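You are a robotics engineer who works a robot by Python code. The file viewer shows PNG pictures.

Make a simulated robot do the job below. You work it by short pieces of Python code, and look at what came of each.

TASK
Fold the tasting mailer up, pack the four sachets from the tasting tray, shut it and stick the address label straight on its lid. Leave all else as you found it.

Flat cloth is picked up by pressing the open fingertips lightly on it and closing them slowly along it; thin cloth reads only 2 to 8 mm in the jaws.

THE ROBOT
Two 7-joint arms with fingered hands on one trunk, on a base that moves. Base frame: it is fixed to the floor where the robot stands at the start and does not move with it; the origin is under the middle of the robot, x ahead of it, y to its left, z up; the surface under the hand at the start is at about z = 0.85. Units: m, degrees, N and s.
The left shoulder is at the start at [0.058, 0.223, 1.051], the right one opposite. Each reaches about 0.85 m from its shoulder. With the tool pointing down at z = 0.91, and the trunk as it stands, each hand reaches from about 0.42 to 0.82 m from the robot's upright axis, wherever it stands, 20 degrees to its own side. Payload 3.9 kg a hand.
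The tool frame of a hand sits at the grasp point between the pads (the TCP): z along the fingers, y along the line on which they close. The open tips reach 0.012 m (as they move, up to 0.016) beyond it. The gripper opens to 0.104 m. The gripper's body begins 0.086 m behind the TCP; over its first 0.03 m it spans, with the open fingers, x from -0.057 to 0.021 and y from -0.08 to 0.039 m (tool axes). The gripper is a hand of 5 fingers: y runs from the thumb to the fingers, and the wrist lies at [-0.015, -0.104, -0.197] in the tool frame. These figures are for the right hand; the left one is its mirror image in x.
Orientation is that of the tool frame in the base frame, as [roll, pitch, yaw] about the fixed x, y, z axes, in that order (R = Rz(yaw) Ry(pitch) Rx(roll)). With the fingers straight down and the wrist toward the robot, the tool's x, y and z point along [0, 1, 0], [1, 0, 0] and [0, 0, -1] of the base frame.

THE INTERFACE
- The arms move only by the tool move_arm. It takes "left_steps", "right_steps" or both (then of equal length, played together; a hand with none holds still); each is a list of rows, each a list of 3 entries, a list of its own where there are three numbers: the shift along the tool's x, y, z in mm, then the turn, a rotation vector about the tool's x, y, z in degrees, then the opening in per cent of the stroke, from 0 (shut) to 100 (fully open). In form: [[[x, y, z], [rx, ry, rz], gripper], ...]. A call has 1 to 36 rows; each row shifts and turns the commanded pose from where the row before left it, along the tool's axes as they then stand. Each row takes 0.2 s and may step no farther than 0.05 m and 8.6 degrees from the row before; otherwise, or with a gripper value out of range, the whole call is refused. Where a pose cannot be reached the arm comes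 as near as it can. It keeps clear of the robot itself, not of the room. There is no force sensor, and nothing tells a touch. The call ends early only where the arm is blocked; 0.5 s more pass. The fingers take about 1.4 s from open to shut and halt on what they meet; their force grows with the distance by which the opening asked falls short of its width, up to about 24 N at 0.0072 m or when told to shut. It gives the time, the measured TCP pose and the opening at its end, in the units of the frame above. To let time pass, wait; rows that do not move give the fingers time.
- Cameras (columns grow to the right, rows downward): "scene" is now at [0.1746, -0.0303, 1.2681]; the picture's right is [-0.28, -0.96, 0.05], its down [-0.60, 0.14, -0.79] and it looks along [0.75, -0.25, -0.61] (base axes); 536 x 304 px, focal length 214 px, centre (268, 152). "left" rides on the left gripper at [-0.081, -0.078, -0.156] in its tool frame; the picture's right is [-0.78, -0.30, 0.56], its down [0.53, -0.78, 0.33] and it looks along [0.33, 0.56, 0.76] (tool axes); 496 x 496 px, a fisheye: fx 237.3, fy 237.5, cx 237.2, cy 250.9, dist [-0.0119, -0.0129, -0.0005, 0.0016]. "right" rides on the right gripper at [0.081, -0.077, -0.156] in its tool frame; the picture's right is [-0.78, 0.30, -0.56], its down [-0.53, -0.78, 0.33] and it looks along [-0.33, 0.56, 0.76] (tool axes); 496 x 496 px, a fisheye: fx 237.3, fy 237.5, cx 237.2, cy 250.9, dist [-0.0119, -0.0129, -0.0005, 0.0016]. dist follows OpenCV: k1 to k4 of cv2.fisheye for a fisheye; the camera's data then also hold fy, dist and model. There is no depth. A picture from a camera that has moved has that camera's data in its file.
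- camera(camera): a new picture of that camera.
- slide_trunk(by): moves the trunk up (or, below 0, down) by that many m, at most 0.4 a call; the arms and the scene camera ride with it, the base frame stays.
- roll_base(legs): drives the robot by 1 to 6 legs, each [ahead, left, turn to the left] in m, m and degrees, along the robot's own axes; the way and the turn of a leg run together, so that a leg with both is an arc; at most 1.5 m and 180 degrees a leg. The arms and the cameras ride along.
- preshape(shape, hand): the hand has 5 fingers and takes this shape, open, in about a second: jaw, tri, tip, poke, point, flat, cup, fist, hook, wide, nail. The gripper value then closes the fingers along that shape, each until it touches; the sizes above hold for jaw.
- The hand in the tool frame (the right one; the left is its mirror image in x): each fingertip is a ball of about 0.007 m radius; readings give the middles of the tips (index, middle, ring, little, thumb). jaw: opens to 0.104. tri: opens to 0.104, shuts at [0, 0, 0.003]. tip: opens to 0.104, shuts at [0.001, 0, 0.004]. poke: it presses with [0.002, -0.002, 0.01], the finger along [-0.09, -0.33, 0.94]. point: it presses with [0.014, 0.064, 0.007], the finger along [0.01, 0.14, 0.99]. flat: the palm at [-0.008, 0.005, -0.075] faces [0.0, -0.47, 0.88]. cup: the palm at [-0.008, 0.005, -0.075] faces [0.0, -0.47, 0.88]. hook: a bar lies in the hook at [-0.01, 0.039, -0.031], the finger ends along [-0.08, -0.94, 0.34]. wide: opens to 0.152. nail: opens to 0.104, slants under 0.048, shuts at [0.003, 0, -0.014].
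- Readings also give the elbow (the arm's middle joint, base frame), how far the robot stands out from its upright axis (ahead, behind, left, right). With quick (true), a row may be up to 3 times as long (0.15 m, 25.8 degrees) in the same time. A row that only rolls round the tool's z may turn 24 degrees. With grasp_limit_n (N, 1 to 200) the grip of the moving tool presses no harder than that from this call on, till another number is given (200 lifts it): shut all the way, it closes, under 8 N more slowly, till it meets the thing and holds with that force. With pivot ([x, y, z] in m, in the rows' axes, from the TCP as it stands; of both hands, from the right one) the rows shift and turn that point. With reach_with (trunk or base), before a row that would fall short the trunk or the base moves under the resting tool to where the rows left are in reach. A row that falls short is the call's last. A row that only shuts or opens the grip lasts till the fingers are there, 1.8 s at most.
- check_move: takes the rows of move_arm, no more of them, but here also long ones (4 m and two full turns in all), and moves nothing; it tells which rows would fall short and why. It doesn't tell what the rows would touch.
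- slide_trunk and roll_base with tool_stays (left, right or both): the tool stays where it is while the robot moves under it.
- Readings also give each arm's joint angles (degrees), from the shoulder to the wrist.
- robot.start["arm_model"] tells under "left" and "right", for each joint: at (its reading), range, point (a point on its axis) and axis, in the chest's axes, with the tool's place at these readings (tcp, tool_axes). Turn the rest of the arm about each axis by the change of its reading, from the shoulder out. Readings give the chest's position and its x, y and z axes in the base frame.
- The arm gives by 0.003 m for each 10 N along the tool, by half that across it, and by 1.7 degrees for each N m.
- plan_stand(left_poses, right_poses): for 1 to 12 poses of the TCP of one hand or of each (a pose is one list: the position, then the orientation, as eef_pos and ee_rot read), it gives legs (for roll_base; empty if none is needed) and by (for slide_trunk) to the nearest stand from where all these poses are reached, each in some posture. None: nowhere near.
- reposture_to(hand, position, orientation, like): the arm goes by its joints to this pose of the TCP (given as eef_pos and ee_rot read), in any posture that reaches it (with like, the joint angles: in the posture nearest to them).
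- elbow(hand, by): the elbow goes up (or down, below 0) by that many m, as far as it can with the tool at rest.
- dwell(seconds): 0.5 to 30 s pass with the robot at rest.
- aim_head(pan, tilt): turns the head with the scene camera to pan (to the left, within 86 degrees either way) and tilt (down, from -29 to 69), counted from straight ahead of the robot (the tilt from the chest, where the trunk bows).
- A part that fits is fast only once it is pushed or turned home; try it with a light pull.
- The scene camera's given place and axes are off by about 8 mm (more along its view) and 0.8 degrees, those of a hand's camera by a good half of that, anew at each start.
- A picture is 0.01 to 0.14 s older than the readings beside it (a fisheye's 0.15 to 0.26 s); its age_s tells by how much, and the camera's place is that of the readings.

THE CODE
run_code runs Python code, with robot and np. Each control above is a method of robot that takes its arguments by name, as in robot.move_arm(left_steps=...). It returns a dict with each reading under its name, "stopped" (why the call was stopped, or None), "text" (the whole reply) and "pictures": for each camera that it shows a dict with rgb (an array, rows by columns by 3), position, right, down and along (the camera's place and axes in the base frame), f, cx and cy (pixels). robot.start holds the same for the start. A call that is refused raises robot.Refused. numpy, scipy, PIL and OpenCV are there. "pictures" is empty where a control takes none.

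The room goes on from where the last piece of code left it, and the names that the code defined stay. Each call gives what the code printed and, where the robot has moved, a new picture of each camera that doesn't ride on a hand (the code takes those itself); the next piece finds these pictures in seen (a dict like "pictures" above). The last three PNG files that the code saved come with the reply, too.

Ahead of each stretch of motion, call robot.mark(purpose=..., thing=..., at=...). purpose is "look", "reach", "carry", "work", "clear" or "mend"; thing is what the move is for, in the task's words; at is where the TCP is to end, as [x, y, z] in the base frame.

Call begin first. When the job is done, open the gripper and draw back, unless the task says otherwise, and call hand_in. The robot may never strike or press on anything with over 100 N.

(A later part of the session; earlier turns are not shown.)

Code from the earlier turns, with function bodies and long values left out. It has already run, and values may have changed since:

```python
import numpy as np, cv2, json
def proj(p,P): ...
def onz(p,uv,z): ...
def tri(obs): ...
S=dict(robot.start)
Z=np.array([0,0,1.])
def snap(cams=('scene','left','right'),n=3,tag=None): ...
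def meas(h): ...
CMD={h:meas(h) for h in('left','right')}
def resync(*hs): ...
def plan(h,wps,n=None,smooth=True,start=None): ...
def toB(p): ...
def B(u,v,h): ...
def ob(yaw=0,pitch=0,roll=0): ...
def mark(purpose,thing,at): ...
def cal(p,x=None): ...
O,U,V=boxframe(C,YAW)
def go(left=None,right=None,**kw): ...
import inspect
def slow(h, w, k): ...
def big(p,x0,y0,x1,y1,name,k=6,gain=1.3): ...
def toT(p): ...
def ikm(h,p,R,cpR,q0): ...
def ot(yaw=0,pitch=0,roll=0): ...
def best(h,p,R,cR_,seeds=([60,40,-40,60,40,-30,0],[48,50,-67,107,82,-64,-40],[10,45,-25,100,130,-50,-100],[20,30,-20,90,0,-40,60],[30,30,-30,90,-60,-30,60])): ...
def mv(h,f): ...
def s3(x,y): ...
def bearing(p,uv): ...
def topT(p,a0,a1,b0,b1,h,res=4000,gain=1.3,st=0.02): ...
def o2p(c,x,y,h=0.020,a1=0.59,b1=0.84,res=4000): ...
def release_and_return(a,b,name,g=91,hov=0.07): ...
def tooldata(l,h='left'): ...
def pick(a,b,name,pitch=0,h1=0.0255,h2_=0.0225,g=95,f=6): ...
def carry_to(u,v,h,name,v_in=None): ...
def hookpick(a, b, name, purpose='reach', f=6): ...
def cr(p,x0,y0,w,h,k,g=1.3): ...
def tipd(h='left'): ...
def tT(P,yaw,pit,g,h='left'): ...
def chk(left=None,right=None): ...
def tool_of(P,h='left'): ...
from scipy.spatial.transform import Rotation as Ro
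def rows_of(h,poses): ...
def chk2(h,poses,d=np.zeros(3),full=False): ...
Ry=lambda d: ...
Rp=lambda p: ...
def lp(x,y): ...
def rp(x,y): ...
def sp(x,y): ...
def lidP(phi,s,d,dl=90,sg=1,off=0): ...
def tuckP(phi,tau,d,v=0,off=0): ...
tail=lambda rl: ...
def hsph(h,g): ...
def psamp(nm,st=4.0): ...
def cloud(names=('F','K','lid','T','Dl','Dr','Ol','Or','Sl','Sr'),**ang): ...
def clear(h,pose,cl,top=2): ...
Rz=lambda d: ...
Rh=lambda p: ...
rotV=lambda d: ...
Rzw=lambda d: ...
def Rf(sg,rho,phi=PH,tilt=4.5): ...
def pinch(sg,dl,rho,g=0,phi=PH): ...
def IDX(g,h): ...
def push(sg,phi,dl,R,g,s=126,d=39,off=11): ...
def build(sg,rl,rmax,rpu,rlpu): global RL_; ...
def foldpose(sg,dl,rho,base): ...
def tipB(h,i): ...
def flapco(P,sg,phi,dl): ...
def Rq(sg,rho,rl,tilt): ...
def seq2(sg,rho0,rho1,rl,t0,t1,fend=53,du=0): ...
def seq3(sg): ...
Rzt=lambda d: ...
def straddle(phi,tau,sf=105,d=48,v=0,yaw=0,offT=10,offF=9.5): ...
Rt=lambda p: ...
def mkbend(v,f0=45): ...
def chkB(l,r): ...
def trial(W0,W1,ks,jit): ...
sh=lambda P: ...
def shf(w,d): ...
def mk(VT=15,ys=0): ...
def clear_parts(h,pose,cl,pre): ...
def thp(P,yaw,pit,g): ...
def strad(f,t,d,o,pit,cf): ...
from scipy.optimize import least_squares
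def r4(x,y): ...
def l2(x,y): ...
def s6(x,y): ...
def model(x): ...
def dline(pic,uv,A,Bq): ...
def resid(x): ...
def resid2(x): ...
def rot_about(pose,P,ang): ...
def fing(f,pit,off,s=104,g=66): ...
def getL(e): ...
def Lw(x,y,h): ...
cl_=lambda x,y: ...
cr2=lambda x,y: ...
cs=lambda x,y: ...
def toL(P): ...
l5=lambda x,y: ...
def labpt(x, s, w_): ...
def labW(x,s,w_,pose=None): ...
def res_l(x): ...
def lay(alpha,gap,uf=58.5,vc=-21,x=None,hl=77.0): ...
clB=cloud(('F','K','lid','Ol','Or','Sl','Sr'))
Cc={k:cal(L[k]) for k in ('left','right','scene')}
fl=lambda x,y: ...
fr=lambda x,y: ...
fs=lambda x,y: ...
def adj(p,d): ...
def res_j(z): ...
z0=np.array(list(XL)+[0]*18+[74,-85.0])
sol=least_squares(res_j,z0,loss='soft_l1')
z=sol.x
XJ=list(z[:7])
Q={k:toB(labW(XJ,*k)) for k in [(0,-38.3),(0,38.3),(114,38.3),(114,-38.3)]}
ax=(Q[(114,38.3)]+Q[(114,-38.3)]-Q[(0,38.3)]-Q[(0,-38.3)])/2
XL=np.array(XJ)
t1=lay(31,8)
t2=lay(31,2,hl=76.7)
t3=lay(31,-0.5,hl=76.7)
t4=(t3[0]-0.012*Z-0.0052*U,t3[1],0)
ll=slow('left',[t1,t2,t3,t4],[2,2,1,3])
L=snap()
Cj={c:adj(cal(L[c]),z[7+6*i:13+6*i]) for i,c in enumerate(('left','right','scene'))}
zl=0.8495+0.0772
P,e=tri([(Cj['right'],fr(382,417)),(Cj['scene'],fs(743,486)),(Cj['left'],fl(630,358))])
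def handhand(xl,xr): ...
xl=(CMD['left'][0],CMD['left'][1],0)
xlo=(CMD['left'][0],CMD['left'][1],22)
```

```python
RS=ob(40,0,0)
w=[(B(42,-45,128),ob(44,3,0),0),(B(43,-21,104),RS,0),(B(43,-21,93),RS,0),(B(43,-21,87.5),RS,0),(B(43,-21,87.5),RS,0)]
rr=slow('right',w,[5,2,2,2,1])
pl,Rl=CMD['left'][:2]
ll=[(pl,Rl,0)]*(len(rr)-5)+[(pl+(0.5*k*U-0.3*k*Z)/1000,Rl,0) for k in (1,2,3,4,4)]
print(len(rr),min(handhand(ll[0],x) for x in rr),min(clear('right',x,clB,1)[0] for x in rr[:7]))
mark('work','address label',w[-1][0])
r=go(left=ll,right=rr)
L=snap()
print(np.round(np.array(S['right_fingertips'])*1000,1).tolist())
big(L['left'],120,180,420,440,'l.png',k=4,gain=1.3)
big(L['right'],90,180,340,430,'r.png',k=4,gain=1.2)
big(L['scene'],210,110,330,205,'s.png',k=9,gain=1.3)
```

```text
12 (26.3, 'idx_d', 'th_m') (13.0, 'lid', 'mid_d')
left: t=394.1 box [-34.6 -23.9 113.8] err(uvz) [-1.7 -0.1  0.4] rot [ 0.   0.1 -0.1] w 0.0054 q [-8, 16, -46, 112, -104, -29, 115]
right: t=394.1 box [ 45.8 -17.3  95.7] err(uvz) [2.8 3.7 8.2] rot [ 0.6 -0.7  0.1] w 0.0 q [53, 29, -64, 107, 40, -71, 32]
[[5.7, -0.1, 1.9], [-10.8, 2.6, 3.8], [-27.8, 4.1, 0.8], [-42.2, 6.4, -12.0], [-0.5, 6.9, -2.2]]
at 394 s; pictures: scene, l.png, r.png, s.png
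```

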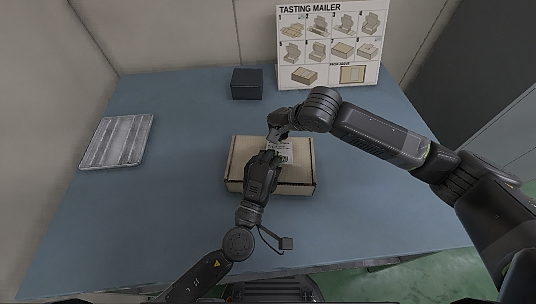

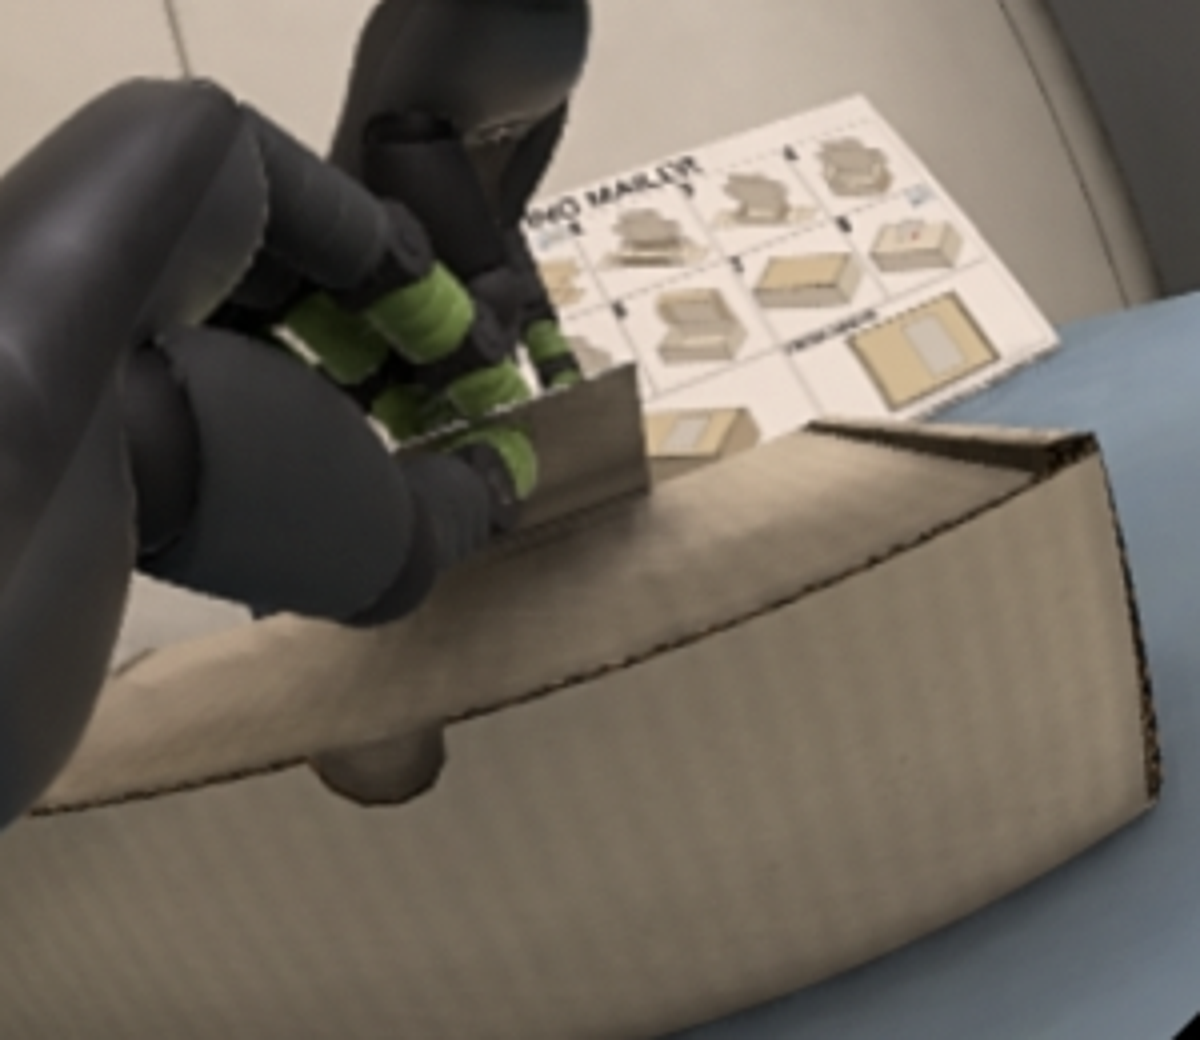

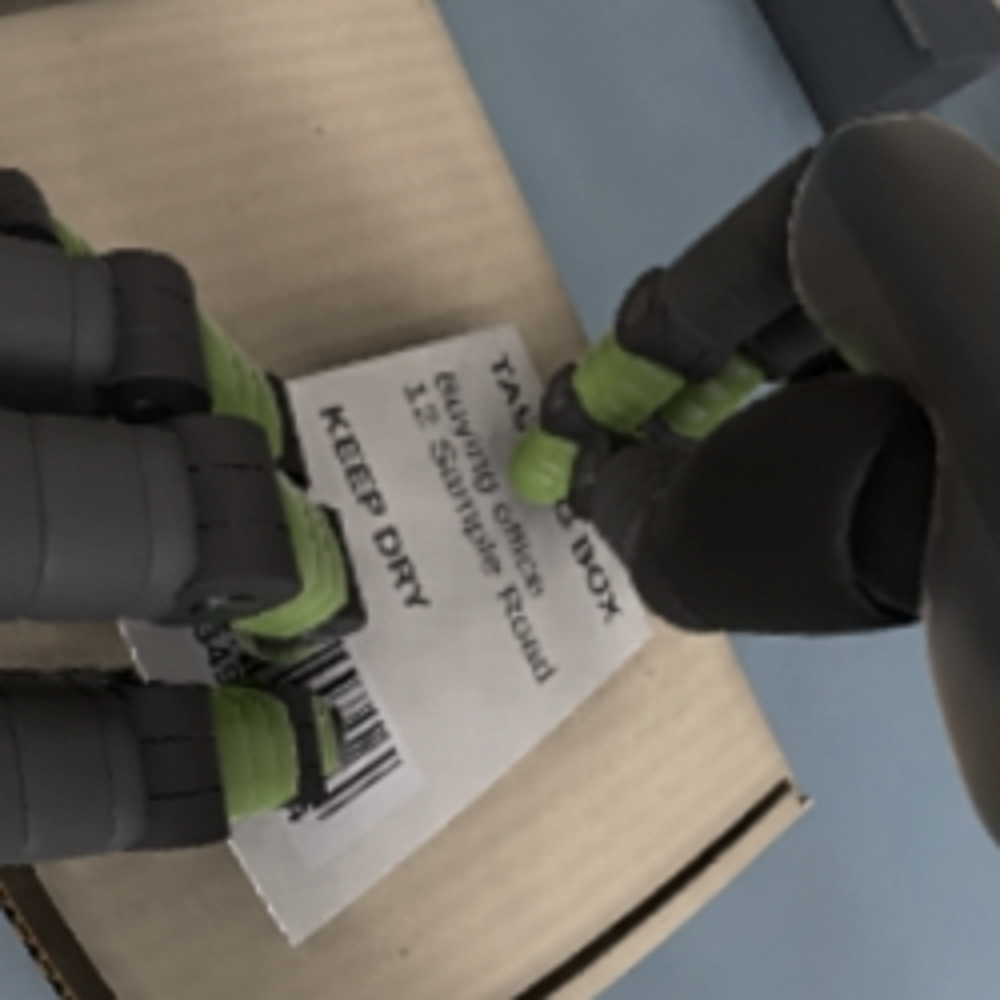

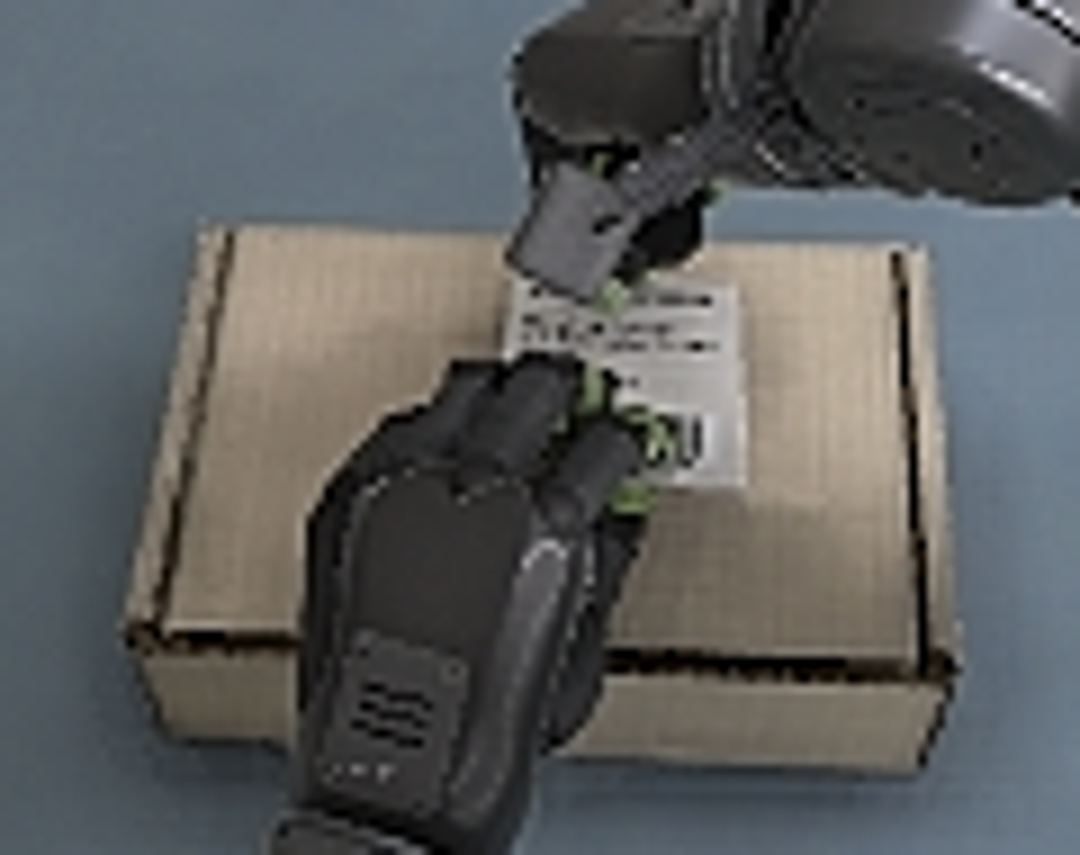

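```python
L=snap()
for k in L: print(k, L[k]['rgb'].shape)
big(L['scene'],210,110,330,205,'s.png',k=9)
big(L['left'],120,180,420,440,'l.png',k=4)
big(L['right'],90,180,340,430,'r.png',k=4)
for h in ('left','right'):
    print(h, toB(CMD[h][0]), toB(meas(h)[0]))
import inspect
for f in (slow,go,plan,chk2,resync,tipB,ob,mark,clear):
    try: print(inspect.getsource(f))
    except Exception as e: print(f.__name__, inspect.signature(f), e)
```

```text
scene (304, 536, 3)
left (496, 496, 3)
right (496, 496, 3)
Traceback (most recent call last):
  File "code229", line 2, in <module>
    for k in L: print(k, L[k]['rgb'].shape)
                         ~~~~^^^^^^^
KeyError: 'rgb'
at 394 s; pictures: none, as the robot has not moved
```

```python
print(L.keys())
big(L['scene'],210,110,330,205,'s.png',k=9)
big(L['left'],120,180,420,440,'l.png',k=4)
big(L['right'],90,180,340,430,'r.png',k=4)
for h in ('left','right'):
    print(h, toB(CMD[h][0]), meas(h))
```

```text
dict_keys(['scene', 'left', 'right', 'S'])
left [-32.98412051 -23.77252067 113.4       ] (array([ 0.5884, -0.1221,  0.9633]), array([[ 0.60128696,  0.41769861,  0.68116214],
       [ 0.77797442, -0.11161583, -0.61830228],
       [-0.18223553,  0.90170382, -0.39207198]]))
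right [ 43.  -21.   87.5] (array([ 0.6666, -0.1421,  0.9452]), array([[-3.59996808e-01,  9.32838439e-01,  1.46541972e-02],
       [ 9.32953535e-01,  3.59952396e-01,  5.65458410e-03],
       [ 8.67361738e-19,  1.57073173e-02, -9.99876632e-01]]))
at 394 s; pictures: s.png, l.png, r.png
```

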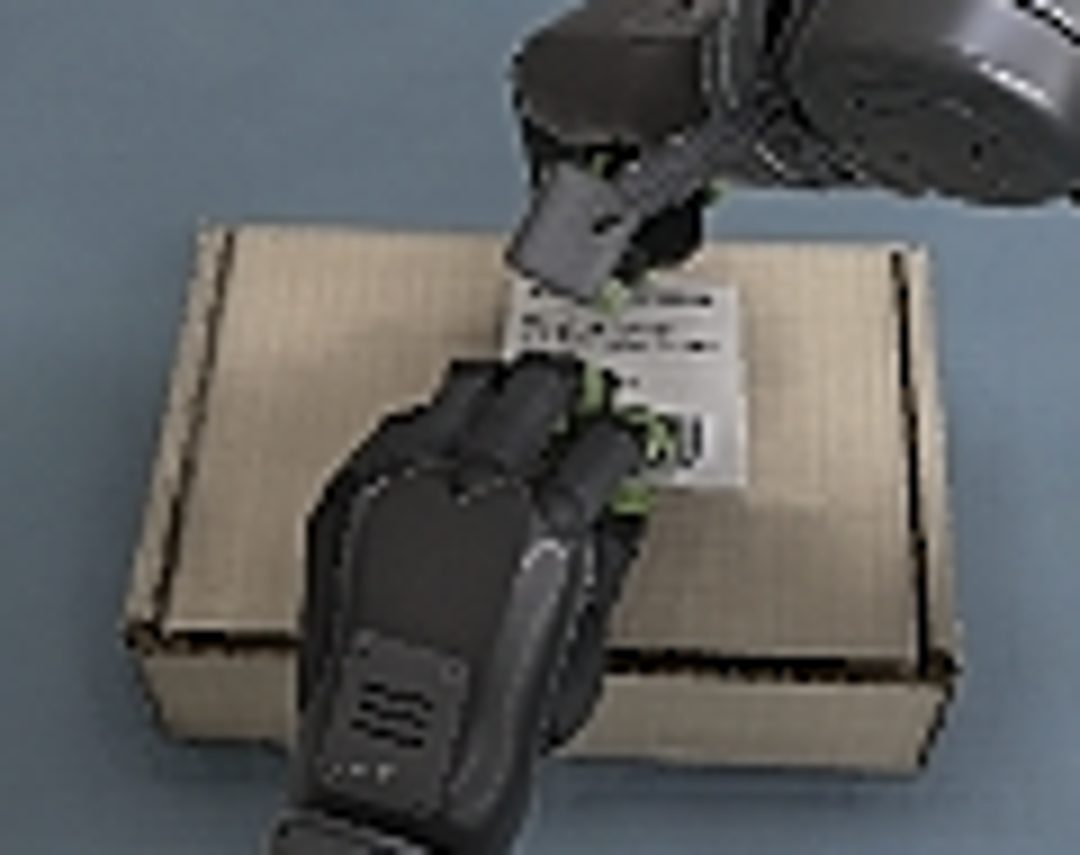

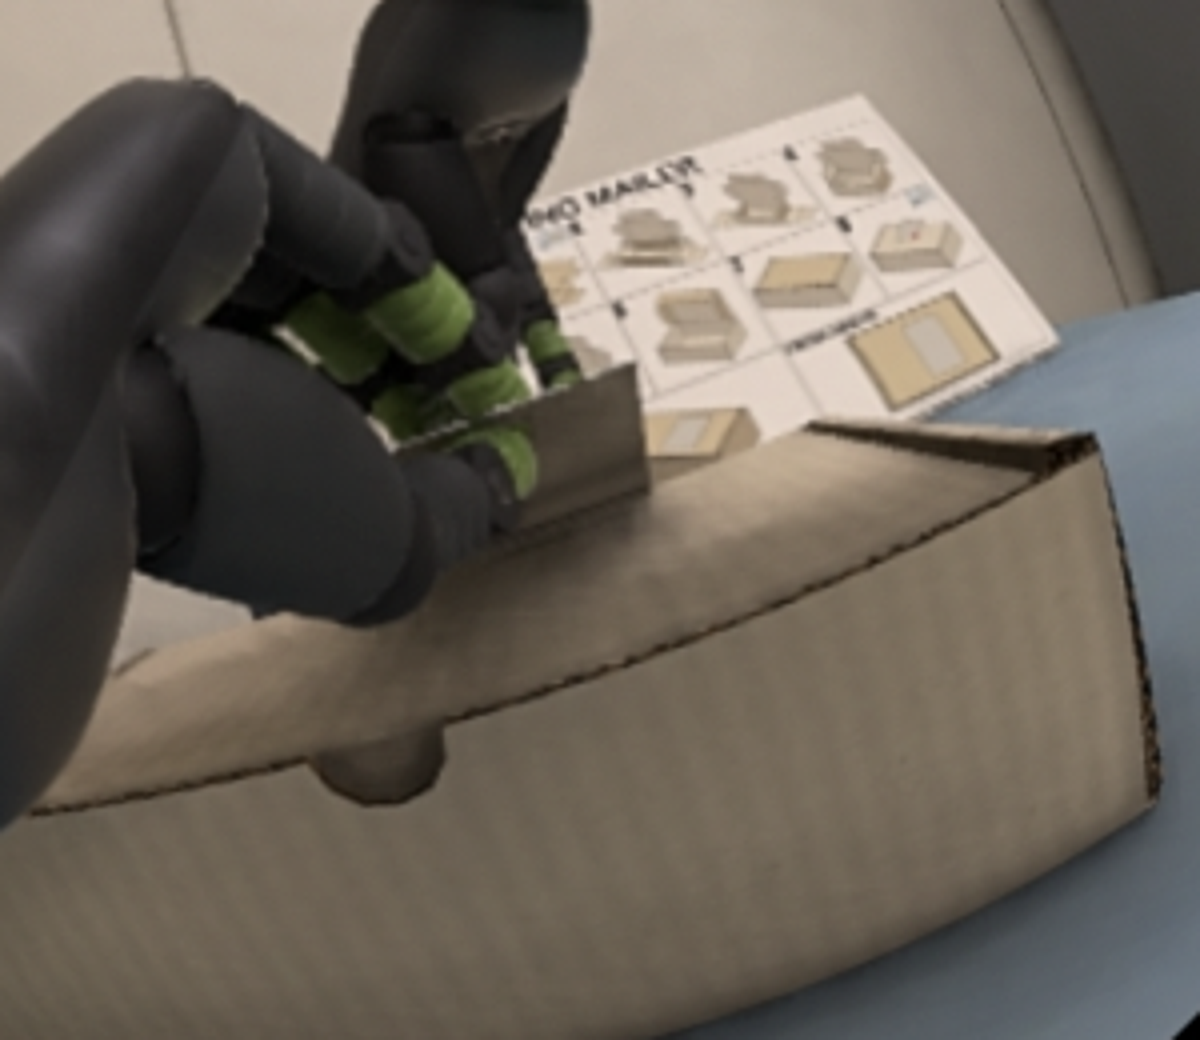

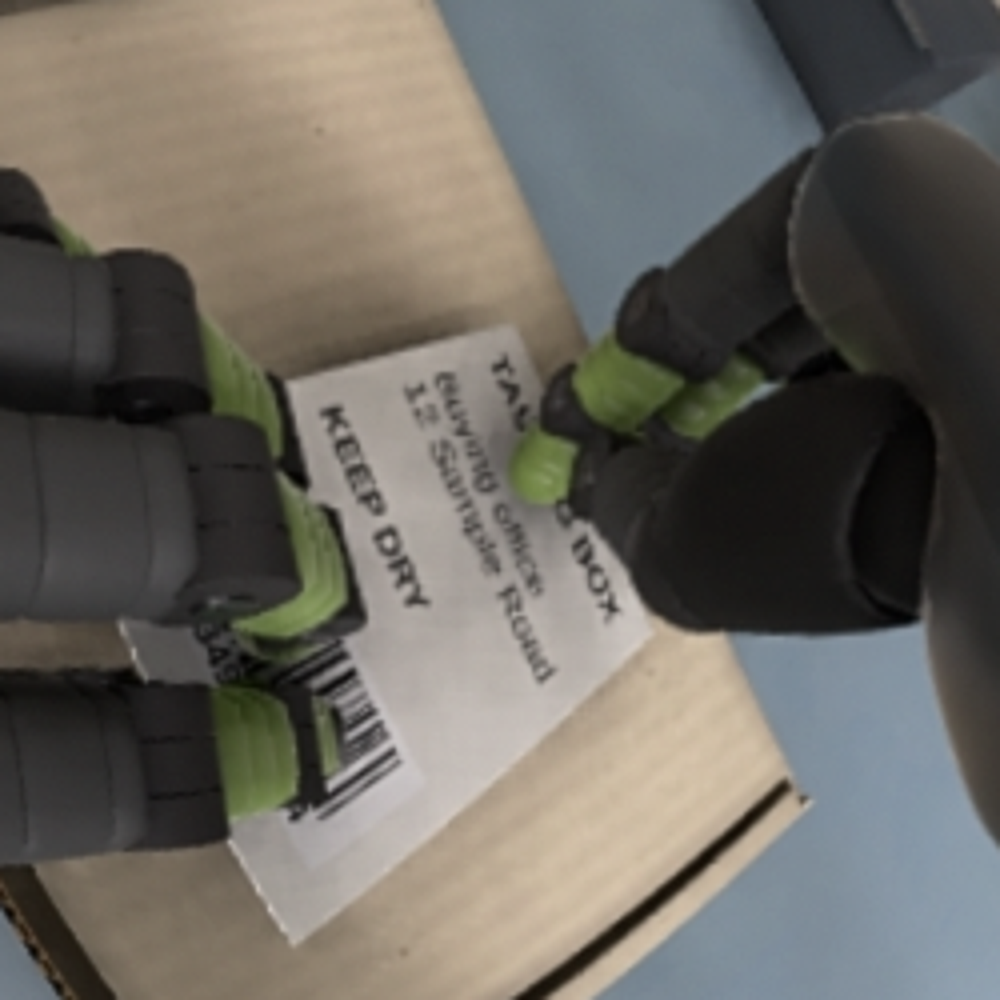

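```python
for h in ('left','right'):
    print(h,[np.round(tipB(h,i),1).tolist() for i in range(5)])
    print(np.round(np.array(S[h+'_fingertips'])*1000,1).tolist())
print({k:S[k] for k in S if k not in('pictures','text')})
```

```text
left [[-32.6, -31.1, 119.0], [-26.2, -14.3, 117.1], [-23.2, 1.7, 117.1], [-28.6, 20.7, 115.3], [-36.6, -25.7, 109.8]]
[[-7.0, 5.4, 2.3], [11.0, 6.9, 2.4], [26.8, 8.7, -0.9], [43.1, 5.3, -11.6], [-1.6, -4.5, 0.6]]
right [[42.1, -13.0, 93.8], [54.8, -23.8, 91.9], [66.9, -35.9, 95.0], [77.8, -45.5, 107.8], [51.4, -13.2, 98.0]]
[[5.7, -0.1, 1.9], [-10.8, 2.6, 3.8], [-27.8, 4.1, 0.8], [-42.2, 6.4, -12.0], [-0.5, 6.9, -2.2]]
{'stopped': None, 'time_s': 394.1, 'left_eef_pos': [0.5884, -0.1221, 0.9633], 'left_ee_rot': [113.5, 10.5, 52.3], 'left_gripper_width': 0.0054, 'left_shape': 'jaw', 'left_fingertips': [[-0.007, 0.0054, 0.0023], [0.011, 0.0069, 0.0024], [0.0268, 0.0087, -0.0009], [0.0431, 0.0053, -0.0116], [-0.0016, -0.0045, 0.0006]], 'left_joint angles': [-8.0, 15.6, -46.4, 111.9, -103.8, -29.1, 114.8], 'left_elbow': [0.2821, 0.2916, 0.9379], 'right_eef_pos': [0.6666, -0.1421, 0.9452], 'right_ee_rot': [179.1, 0.0, 111.1], 'right_gripper_width': 0.0, 'right_shape': 'jaw', 'right_fingertips': [[0.0057, -0.0001, 0.0019], [-0.0108, 0.0026, 0.0038], [-0.0278, 0.0041, 0.0008], [-0.0422, 0.0064, -0.012], [-0.0005, 0.0069, -0.0022]], 'right_joint angles': [52.6, 29.0, -64.4, 106.8, 40.4, -70.6, 32.1], 'right_elbow': [0.3742, -0.418, 1.0819], 'trunk travel left (down, up)': [-0.369, 0.023], 'robot x, y, heading': [0.2277, 0.0007, -14.9], 'stands out': [0.514, 0.32, 0.368, 0.438], 'chest position': [0.1977, 0.0083, 1.2561], 'chest axes': [[0.9665, -0.2566, -0.0014], [0.2566, 0.9665, 0.0001], [0.0014, -0.0004, 1.0]], 'head pan, tilt': [0.1, 55.0], 'arm_model':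 {'left': {'at': [103.67, 13.31, -55.43, 79.36, 52.29, -105.56, 50.69], 'range': [[-66.0, 170.0], [-23.0, 147.0], [-147.0, 147.0], [2.0, 144.0], [-164.0, 164.0], [-115.0, 115.0], [-172.0, 172.0]], 'point': [[0.0377, 0.1551, 0.0001], [0.0377, 0.2246, 0.0], [0.1306, 0.2472, 0.0228], [0.3483, 0.284, 0.0879], [0.3882, 0.2195, 0.1512], [0.434, 0.0665, 0.2807], [0.474, 0.0664, 0.243]], 'axis': [[-0.0002, -1.0, 0.0014], [-0.2384, 0.0014, 0.9712], [-0.9451, -0.2304, -0.2317], [0.3231, -0.5533, -0.7678], [-0.2224, 0.7442, -0.6299], [-0.5301, -0.6345, -0.5625], [-0.7286, 0.0015, 0.6849]], 'slides': [False, False, False, False, False, False, False], 'tcp': [0.5704, 0.0511, 0.1041], 'tool_axes': [[0.0003, 1.0, -0.0019], [0.9855, 0.0001, 0.1697], [0.1697, -0.0019, -0.9855]]}, 'right': {'at': [103.45, 62.55, -38.29, 113.58, -95.71, 115.3, -137.03], 'range': [[-66.0, 170.0], [-23.0, 147.0], [-147.0, 147.0], [2.0, 144.0], [-164.0, 164.0], [-115.0, 115.0], [-172.0, 172.0]], 'point': [[0.0376, -0.152, 0.0006], [0.0376, -0.2215, 0.0007], [0.0816, -0.3088, 0.0114], [0.1913, -0.5065, 0.0543], [0.2161, -0.4607, 0.1383], [0.2453, -0.3336, 0.2973], [0.2854, -0.3338, 0.2597]], 'axis': [[-0.0002, -1.0, 0.0014], [0.2347, -0.0014, -0.9721], [0.4478, -0.8874, 0.1094], [-0.8226, -0.3609, 0.4394], [0.142, 0.6179, 0.7734], [-0.466, 0.731, -0.4985], [0.7289, -0.0023, -0.6847]], 'slides': [False, False, False, False, False, False, False], 'tcp': [0.3818, -0.3192, 0.1207], 'tool_axes': [[0.0009, 1.0, -0.0023], [0.9854, -0.0005, 0.17], [0.17, -0.0024, -0.9854]]}}, "left joints allow a turn about the tool's z of": [290.0, -20.0], "right joints allow a turn about the tool's z of": [70.0, -190.0], 'left hand out of reach, approached as far as the arm can': 'row 4 (row 4: joint 4 at its end (1 is at the shoulder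); short by 0.026 m and 3.0 degrees)', 'cut short': 'leg 1'}
at 394 s; pictures: none, as the robot has not moved
```

```python
pL,RL=CMD['left']
b=toB(pL)
w=[(B(b[0]-3,b[1],b[2]+3),RL,16),(B(b[0]-40,b[1],b[2]+10),RL,24)]
P1=slow('left',w,[3,5])
w2=[(B(-100,10,140),RL,30),(B(-120,120,170),ob(-35,50,-10),40)]
P2=plan('left',w2,start=P1[-1])
for x in P1+P2: print(np.round(toB(x[0]),0),round(x[2]),clear('left',x,clB),handhand(x,(meas('right')[0],meas('right')[1],0)))
print(chk2('left',P1+P2))
```

```text
[-34. -24. 114.] 5 [(9.2, 'F', 'th_m'), (12.7, 'lid', 'th_m')] (27.6, 'idx_d', 'th_m')
[-35. -24. 115.] 11 [(9.4, 'F', 'th_m'), (12.4, 'lid', 'th_m')] (26.4, 'idx_d', 'th_m')
[-36. -24. 116.] 16 [(9.7, 'F', 'th_m'), (12.2, 'lid', 'th_m')] (24.6, 'idx_d', 'th_m')
[-43. -24. 118.] 18 [(11.1, 'F', 'th_m'), (13.9, 'lid', 'th_d')] (29.7, 'idx_d', 'th_m')
[-51. -24. 119.] 19 [(13.4, 'F', 'th_d'), (15.7, 'lid', 'th_d')] (35.3, 'idx_d', 'th_m')
[-58. -24. 121.] 21 [(14.5, 'F', 'th_d'), (16.6, 'lid', 'th_d')] (41.3, 'idx_d', 'th_m')
[-66. -24. 122.] 22 [(15.8, 'F', 'th_d'), (18.0, 'lid', 'th_d')] (43.7, 'idx_m', 'cam')
[-73. -24. 123.] 24 [(17.3, 'F', 'th_d'), (19.1, 'lid', 'th_d')] (43.4, 'idx_m', 'cam')
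[-97.   3. 137.] 29 [(34.0, 'F', 'th_d'), (40.0, 'lid', 'th_d')] (40.1, 'idx_m', 'cam')
[-108.   32.  148.] 32 [(47.4, 'F', 'th_d'), (55.3, 'lid', 'th_d')] (45.4, 'idx_m', 'cam')
[-116.   61.  157.] 35 [(60.7, 'F', 'th_d'), (69.0, 'lid', 'th_d')] (56.7, 'idx_d', 'cam')
[-121.   90.  165.] 37 [(70.8, 'F', 'th_d'), (76.9, 'Sl', 'th_d')] (73.5, 'idx_d', 'cam')
[-120.  120.  170.] 40 [(76.1, 'F', 'th_d'), (77.3, 'Ol', 'th_d')] (93.6, 'idx_d', 'cam')
every row is in reach
at 394 s; pictures: scene
```

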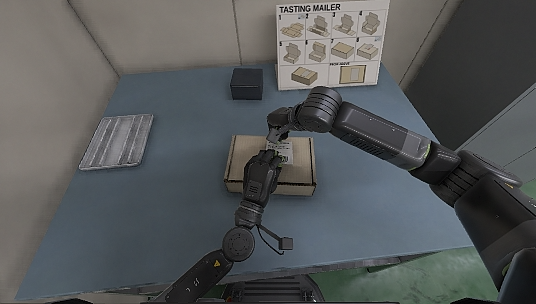

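```python
mark('clear','address label',P1[-1][0])
r=go(left=P1)
L=snap()
big(L['scene'],210,110,330,205,'s.png',k=9)
big(L['left'],120,180,420,440,'l.png',k=4)
big(L['right'],90,180,340,430,'r.png',k=4)
for h in ('left','right'): print(h, np.round(toB(CMD[h][0]),1), np.round(toB(meas(h)[0]),1), S[h+'_gripper_width'])
```

```text
left: t=396.9 box [-70.6 -24.6 122.6] err(uvz) [ 2.4 -0.8 -0.8] rot [0.  0.  0.1] w 0.0264 q [-14, 17, -47, 117, -106, -30, 113]
left [-73.  -23.8 123.4] [-70.6 -24.6 122.6] 0.0264
right [ 43.  -21.   87.5] [ 44.  -16.5  89.4] 0.0
at 397 s; pictures: scene, s.png, l.png, r.png
```

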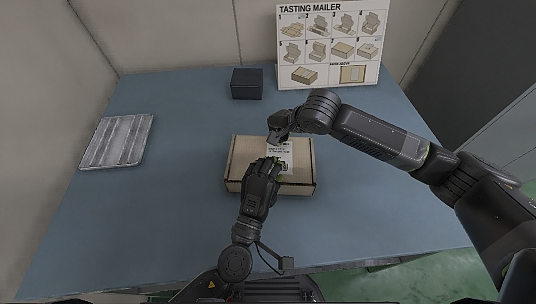

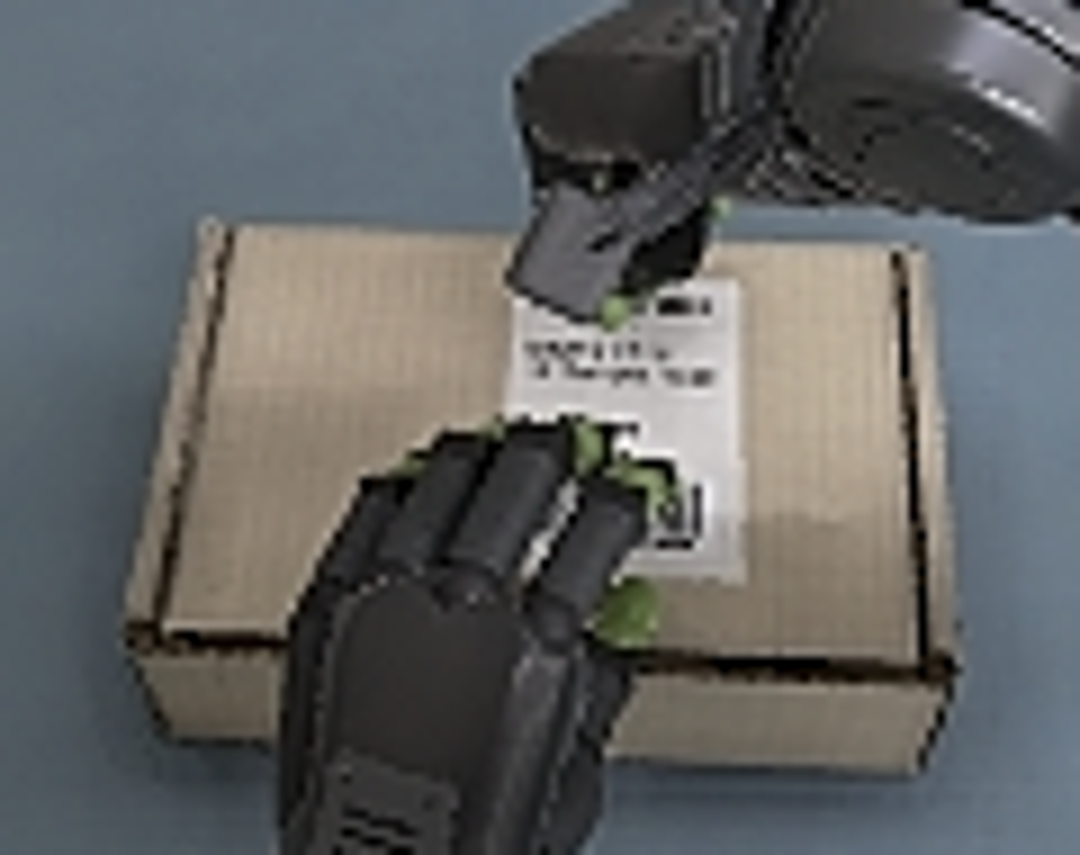

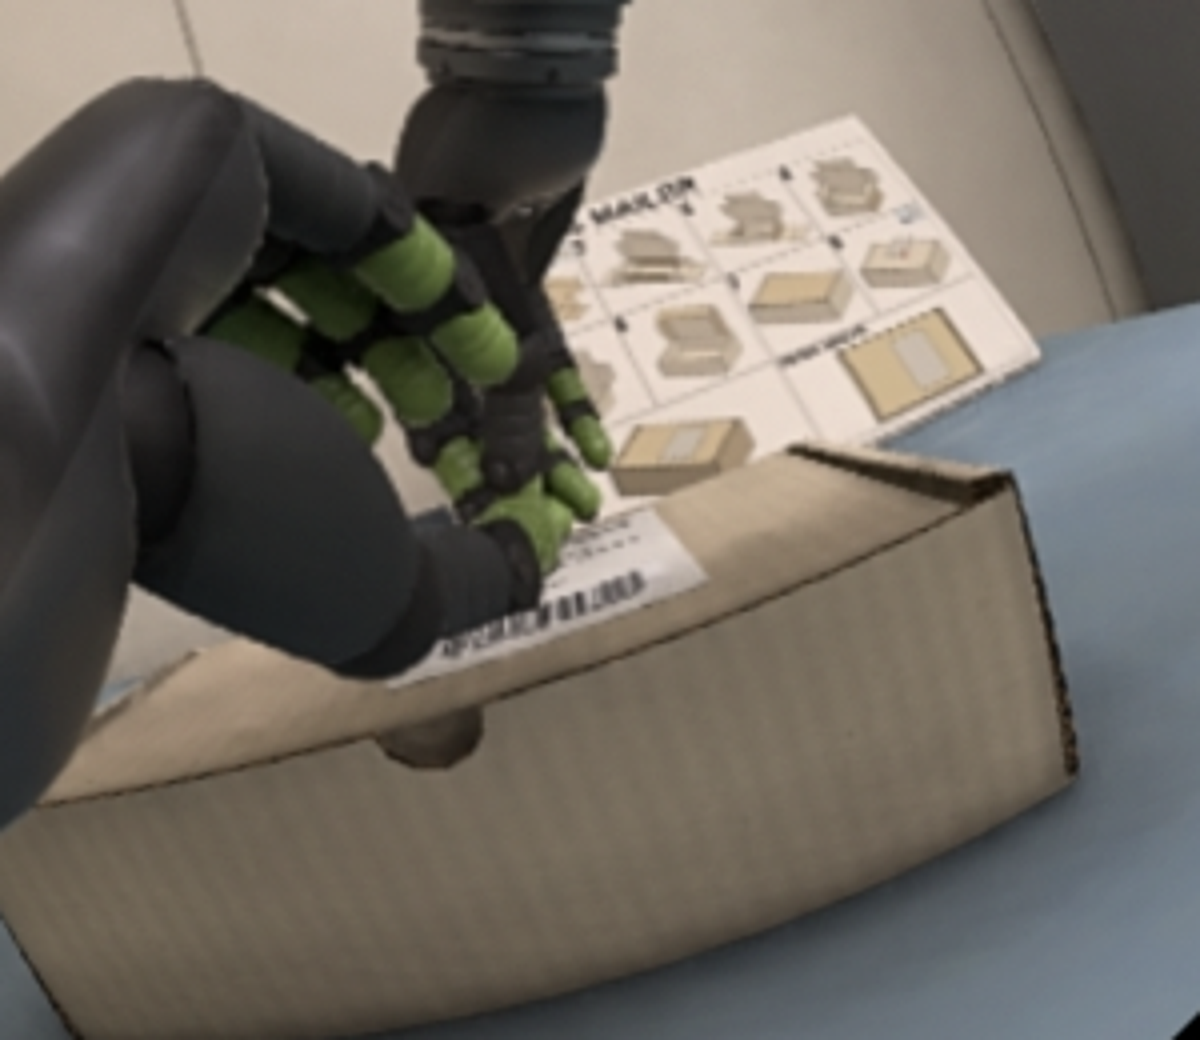

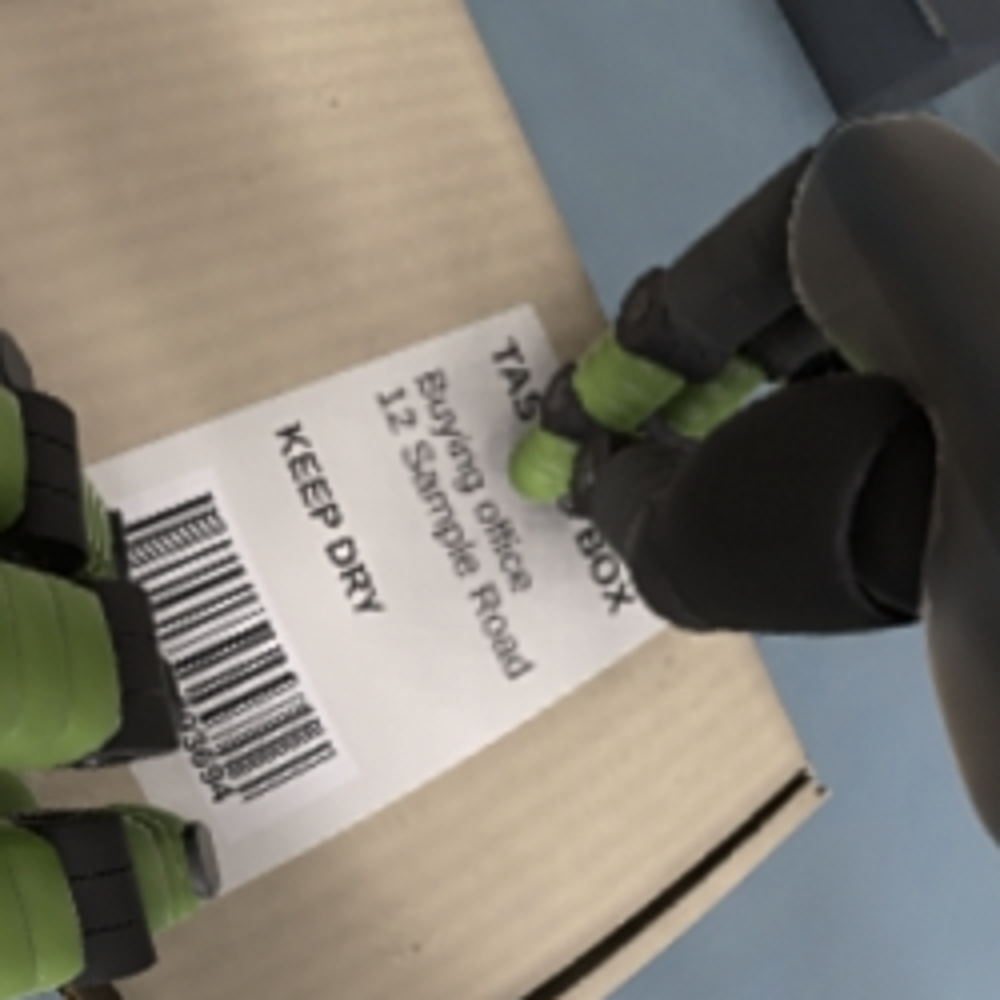

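```python
pr=cal(L['right']); ps=cal(L['scene']); pl=cal(L['left'])
def lidpt(p,uv):
    h=75.5
    for _ in range(3):
        q=toB(onz(p,uv,B(0,0,h)[2])); h=73.5+(q[0]+75)*(76.6-73.5)/156
    return np.round(q,1)
cr_=lambda x,y:(90+x/4-0.5,180+y/4-0.5)
print('right cam: far-left corner',lidpt(pr,cr_(531,302)),'left edge',lidpt(pr,cr_(90,466)),lidpt(pr,cr_(300,383)))
print(' right edge',lidpt(pr,cr_(664,630)),lidpt(pr,cr_(440,770)),lidpt(pr,cr_(225,892)))
print(' lid right edge',lidpt(pr,cr_(805,770)),lidpt(pr,cr_(525,995)))
print(' hinge edge',lidpt(pr,cr_(468,0)),lidpt(pr,cr_(605,305)),lidpt(pr,cr_(752,640)),lidpt(pr,cr_(808,765)))
cs_=lambda x,y:(210+x/9-0.5,110+y/9-0.5)
print('scene label',[lidpt(ps,cs_(*a)).tolist() for a in ((738,279),(749,583),(512,295),(503,415))])
print('scene lid',[lidpt(ps,cs_(*a)).tolist() for a in ((893,250),(920,660),(235,228),(165,628))])
cl_=lambda x,y:(120+x/4-0.5,180+y/4-0.5)
print('left cam label',[lidpt(pl,cl_(*a)).tolist() for a in ((652,508),(710,577),(390,686))])
```

```text
right cam: far-left corner [61.4 19.2 76.2] left edge [-39.2  17.1  74.2] [ 4.3 18.9 75.1]
 right edge [ 58.4 -59.1  76.2] [ -2.3 -59.1  74.9] [-50.2 -60.4  74. ]
 lid right edge [  79.2 -111.9   76.6] [ -10.4 -112.1   74.8]
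 hinge edge [79.7 96.2 76.6] [80.4 13.  76.6] [ 80.3 -74.   76.6] [  80.7 -111.4   76.6]
scene label [[63.6, -56.3, 76.3], [-52.5, -60.8, 73.9], [52.3, 19.6, 76.0], [3.8, 18.8, 75.1]]
scene lid [[79.3, -108.8, 76.6], [-75.2, -111.5, 73.5], [75.4, 117.7, 76.5], [-79.1, 114.5, 73.4]]
left cam label [[77.7, -58.7, 76.5], [-41.1, -60.7, 74.2], [-41.2, 18.2, 74.2]]
at 397 s; pictures: none, as the robot has not moved
```

```python
w2=[(B(-102,12,142),RL,35),(B(-120,170,200),ob(-40,45,-10),100)]
P2=plan('left',w2,n=10)
Rr=[(CMD['right'][0],RS,0)]*2
Rr+=plan('right',[(B(-50,-20,85.6),RS,0)],n=9)
for i in range(11):
    x=P2[min(i,9)]; y=Rr[i]
    print(np.round(toB(x[0]),0),round(x[2]),clear('left',x,clB,1),np.round(toB(y[0]),1),handhand(x,y))
print(chkB(P2,Rr))
```

```text
[-89.  -8. 132.] 29 [(25.4, 'F', 'th_d')] [ 43.  -21.   87.5] (32.4, 'idx_m', 'cam')
[-101.    9.  141.] 34 [(36.6, 'F', 'th_d')] [ 43.  -21.   87.5] (34.8, 'idx_m', 'cam')
[-108.   28.  149.] 42 [(45.7, 'F', 'th_d')] [ 32.7 -20.9  87.3] (30.6, 'idx_m', 'cam')
[-114.   47.  157.] 50 [(55.2, 'F', 'th_d')] [ 22.3 -20.8  87.1] (31.8, 'idx_d', 'cam')
[-119.   66.  165.] 59 [(64.7, 'F', 'th_d')] [ 12.  -20.7  86.9] (39.5, 'idx_d', 'cam')
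[-123.   86.  172.] 67 [(73.6, 'F', 'th_d')] [  1.7 -20.6  86.7] (51.5, 'idx_d', 'cam')
[-126.  106.  180.] 75 [(81.6, 'F', 'th_d')] [ -8.7 -20.4  86.4] (66.1, 'idx_d', 'cam')
[-126.  127.  187.] 83 [(89.8, 'F', 'th_d')] [-19.  -20.3  86.2] (83.6, 'idx_d', 'cam')
[-125.  148.  193.] 92 [(101.8, 'F', 'th_d')] [-29.3 -20.2  86. ] (104.0, 'idx_d', 'cam')
[-120.  170.  200.] 100 [(116.5, 'Ol', 'th_d')] [-39.7 -20.1  85.8] (127.1, 'idx_d', 'cam')
[-120.  170.  200.] 100 [(116.5, 'Ol', 'th_d')] [-50.  -20.   85.6] (131.6, 'idx_d', 'cam')
left hand would fall short: row 7, 8 (row 7: joint 4 at its end (1 is at the shoulder); short by 0.006 m and 1.0 degrees; another posture of the arm reaches the last pose; with reach_with the robot looks for a place from which the
at 397 s; pictures: scene
```

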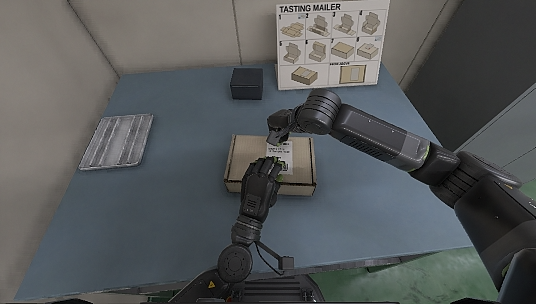

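```python
w2=[(B(-100,14,142),RL,35),(B(-80,190,190),ob(-40,45,-10),100)]
P2=plan('left',w2,n=9)
Rr=[(CMD['right'][0],RS,0)]*3
Rr+=plan('right',[(B(-50,-20,85.6),RS,0)],n=9)
for i in range(12):
    x=P2[min(i,8)]; y=Rr[i]
    print(np.round(toB(x[0]),0),round(x[2]),clear('left',x,clB,1),np.round(toB(y[0]),1),handhand(x,y))
print(chkB(P2,Rr))
```

```text
[-89.  -5. 134.] 30 [(26.7, 'F', 'th_d')] [ 43.  -21.   87.5] (31.7, 'idx_m', 'cam')
[-101.   16.  143.] 36 [(37.4, 'F', 'th_d')] [ 43.  -21.   87.5] (34.5, 'idx_m', 'cam')
[-107.   38.  151.] 45 [(46.4, 'F', 'th_d')] [ 43.  -21.   87.5] (37.0, 'idx_d', 'cam')
[-110.   60.  159.] 54 [(54.4, 'F', 'th_d')] [ 32.7 -20.9  87.3] (41.6, 'idx_d', 'cam')
[-111.   84.  166.] 63 [(60.8, 'F', 'th_d')] [ 22.3 -20.8  87.1] (53.6, 'idx_d', 'cam')
[-109.  109.  173.] 72 [(65.2, 'F', 'th_d')] [ 12.  -20.7  86.9] (71.2, 'idx_d', 'cam')
[-103.  135.  179.] 82 [(71.4, 'F', 'th_d')] [  1.7 -20.6  86.7] (94.1, 'idx_d', 'cam')
[-94. 162. 185.] 91 [(84.3, 'Ol', 'th_d')] [ -8.7 -20.4  86.4] (121.9, 'idx_d', 'cam')
[-80. 190. 190.] 100 [(104.6, 'Ol', 'th_d')] [-19.  -20.3  86.2] (154.1, 'idx_d', 'idx_p')
[-80. 190. 190.] 100 [(104.6, 'Ol', 'th_d')] [-29.3 -20.2  86. ] (151.9, 'idx_d', 'idx_p')
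[-80. 190. 190.] 100 [(104.6, 'Ol', 'th_d')] [-39.7 -20.1  85.8] (150.4, 'idx_d', 'idx_p')
[-80. 190. 190.] 100 [(104.6, 'Ol', 'th_d')] [-50.  -20.   85.6] (149.4, 'idx_d', 'idx_p')
every row is in reach
at 397 s; pictures: scene
```

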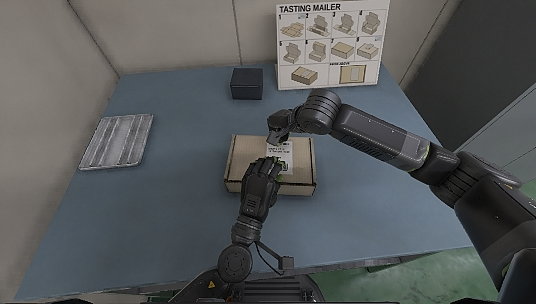

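```python
mark('work','address label',Rr[-1][0])
r=go(left=P2,right=Rr)
L=snap()
big(L['scene'],210,110,330,205,'s.png',k=9)
big(L['left'],60,160,400,460,'l.png',k=3)
big(L['right'],90,120,380,430,'r.png',k=3)
for h in ('left','right'): print(h, np.round(toB(CMD[h][0]),1), np.round(toB(meas(h)[0]),1), S[h+'_gripper_width'])
print([np.round(tipB('right',i),1).tolist() for i in range(5)])
```

```text
left: t=400.3 box [-79.5 190.1 191.7] err(uvz) [0.5 0.1 1.7] rot [-0.3  0.3  0. ] w 0.0983 q [-29, 69, 4, 133, -48, 7, 116]
right: t=400.3 box [-48.6 -16.1  86.1] err(uvz) [1.4 3.9 0.5] rot [-0.1 -0.3  0. ] w 0.0 q [46, 32, -68, 124, 31, -79, 43]
left [-80. 190. 190.] [-79.5 190.1 191.7] 0.0983
right [-50.  -20.   85.6] [-48.6 -16.1  86.1] 0.0
[[-52.5, -12.3, 82.8], [-39.6, -22.5, 83.1], [-27.6, -34.8, 85.5], [-16.7, -44.3, 98.3], [-41.7, -11.7, 89.2]]
at 400 s; pictures: scene, s.png, l.png, r.png
```

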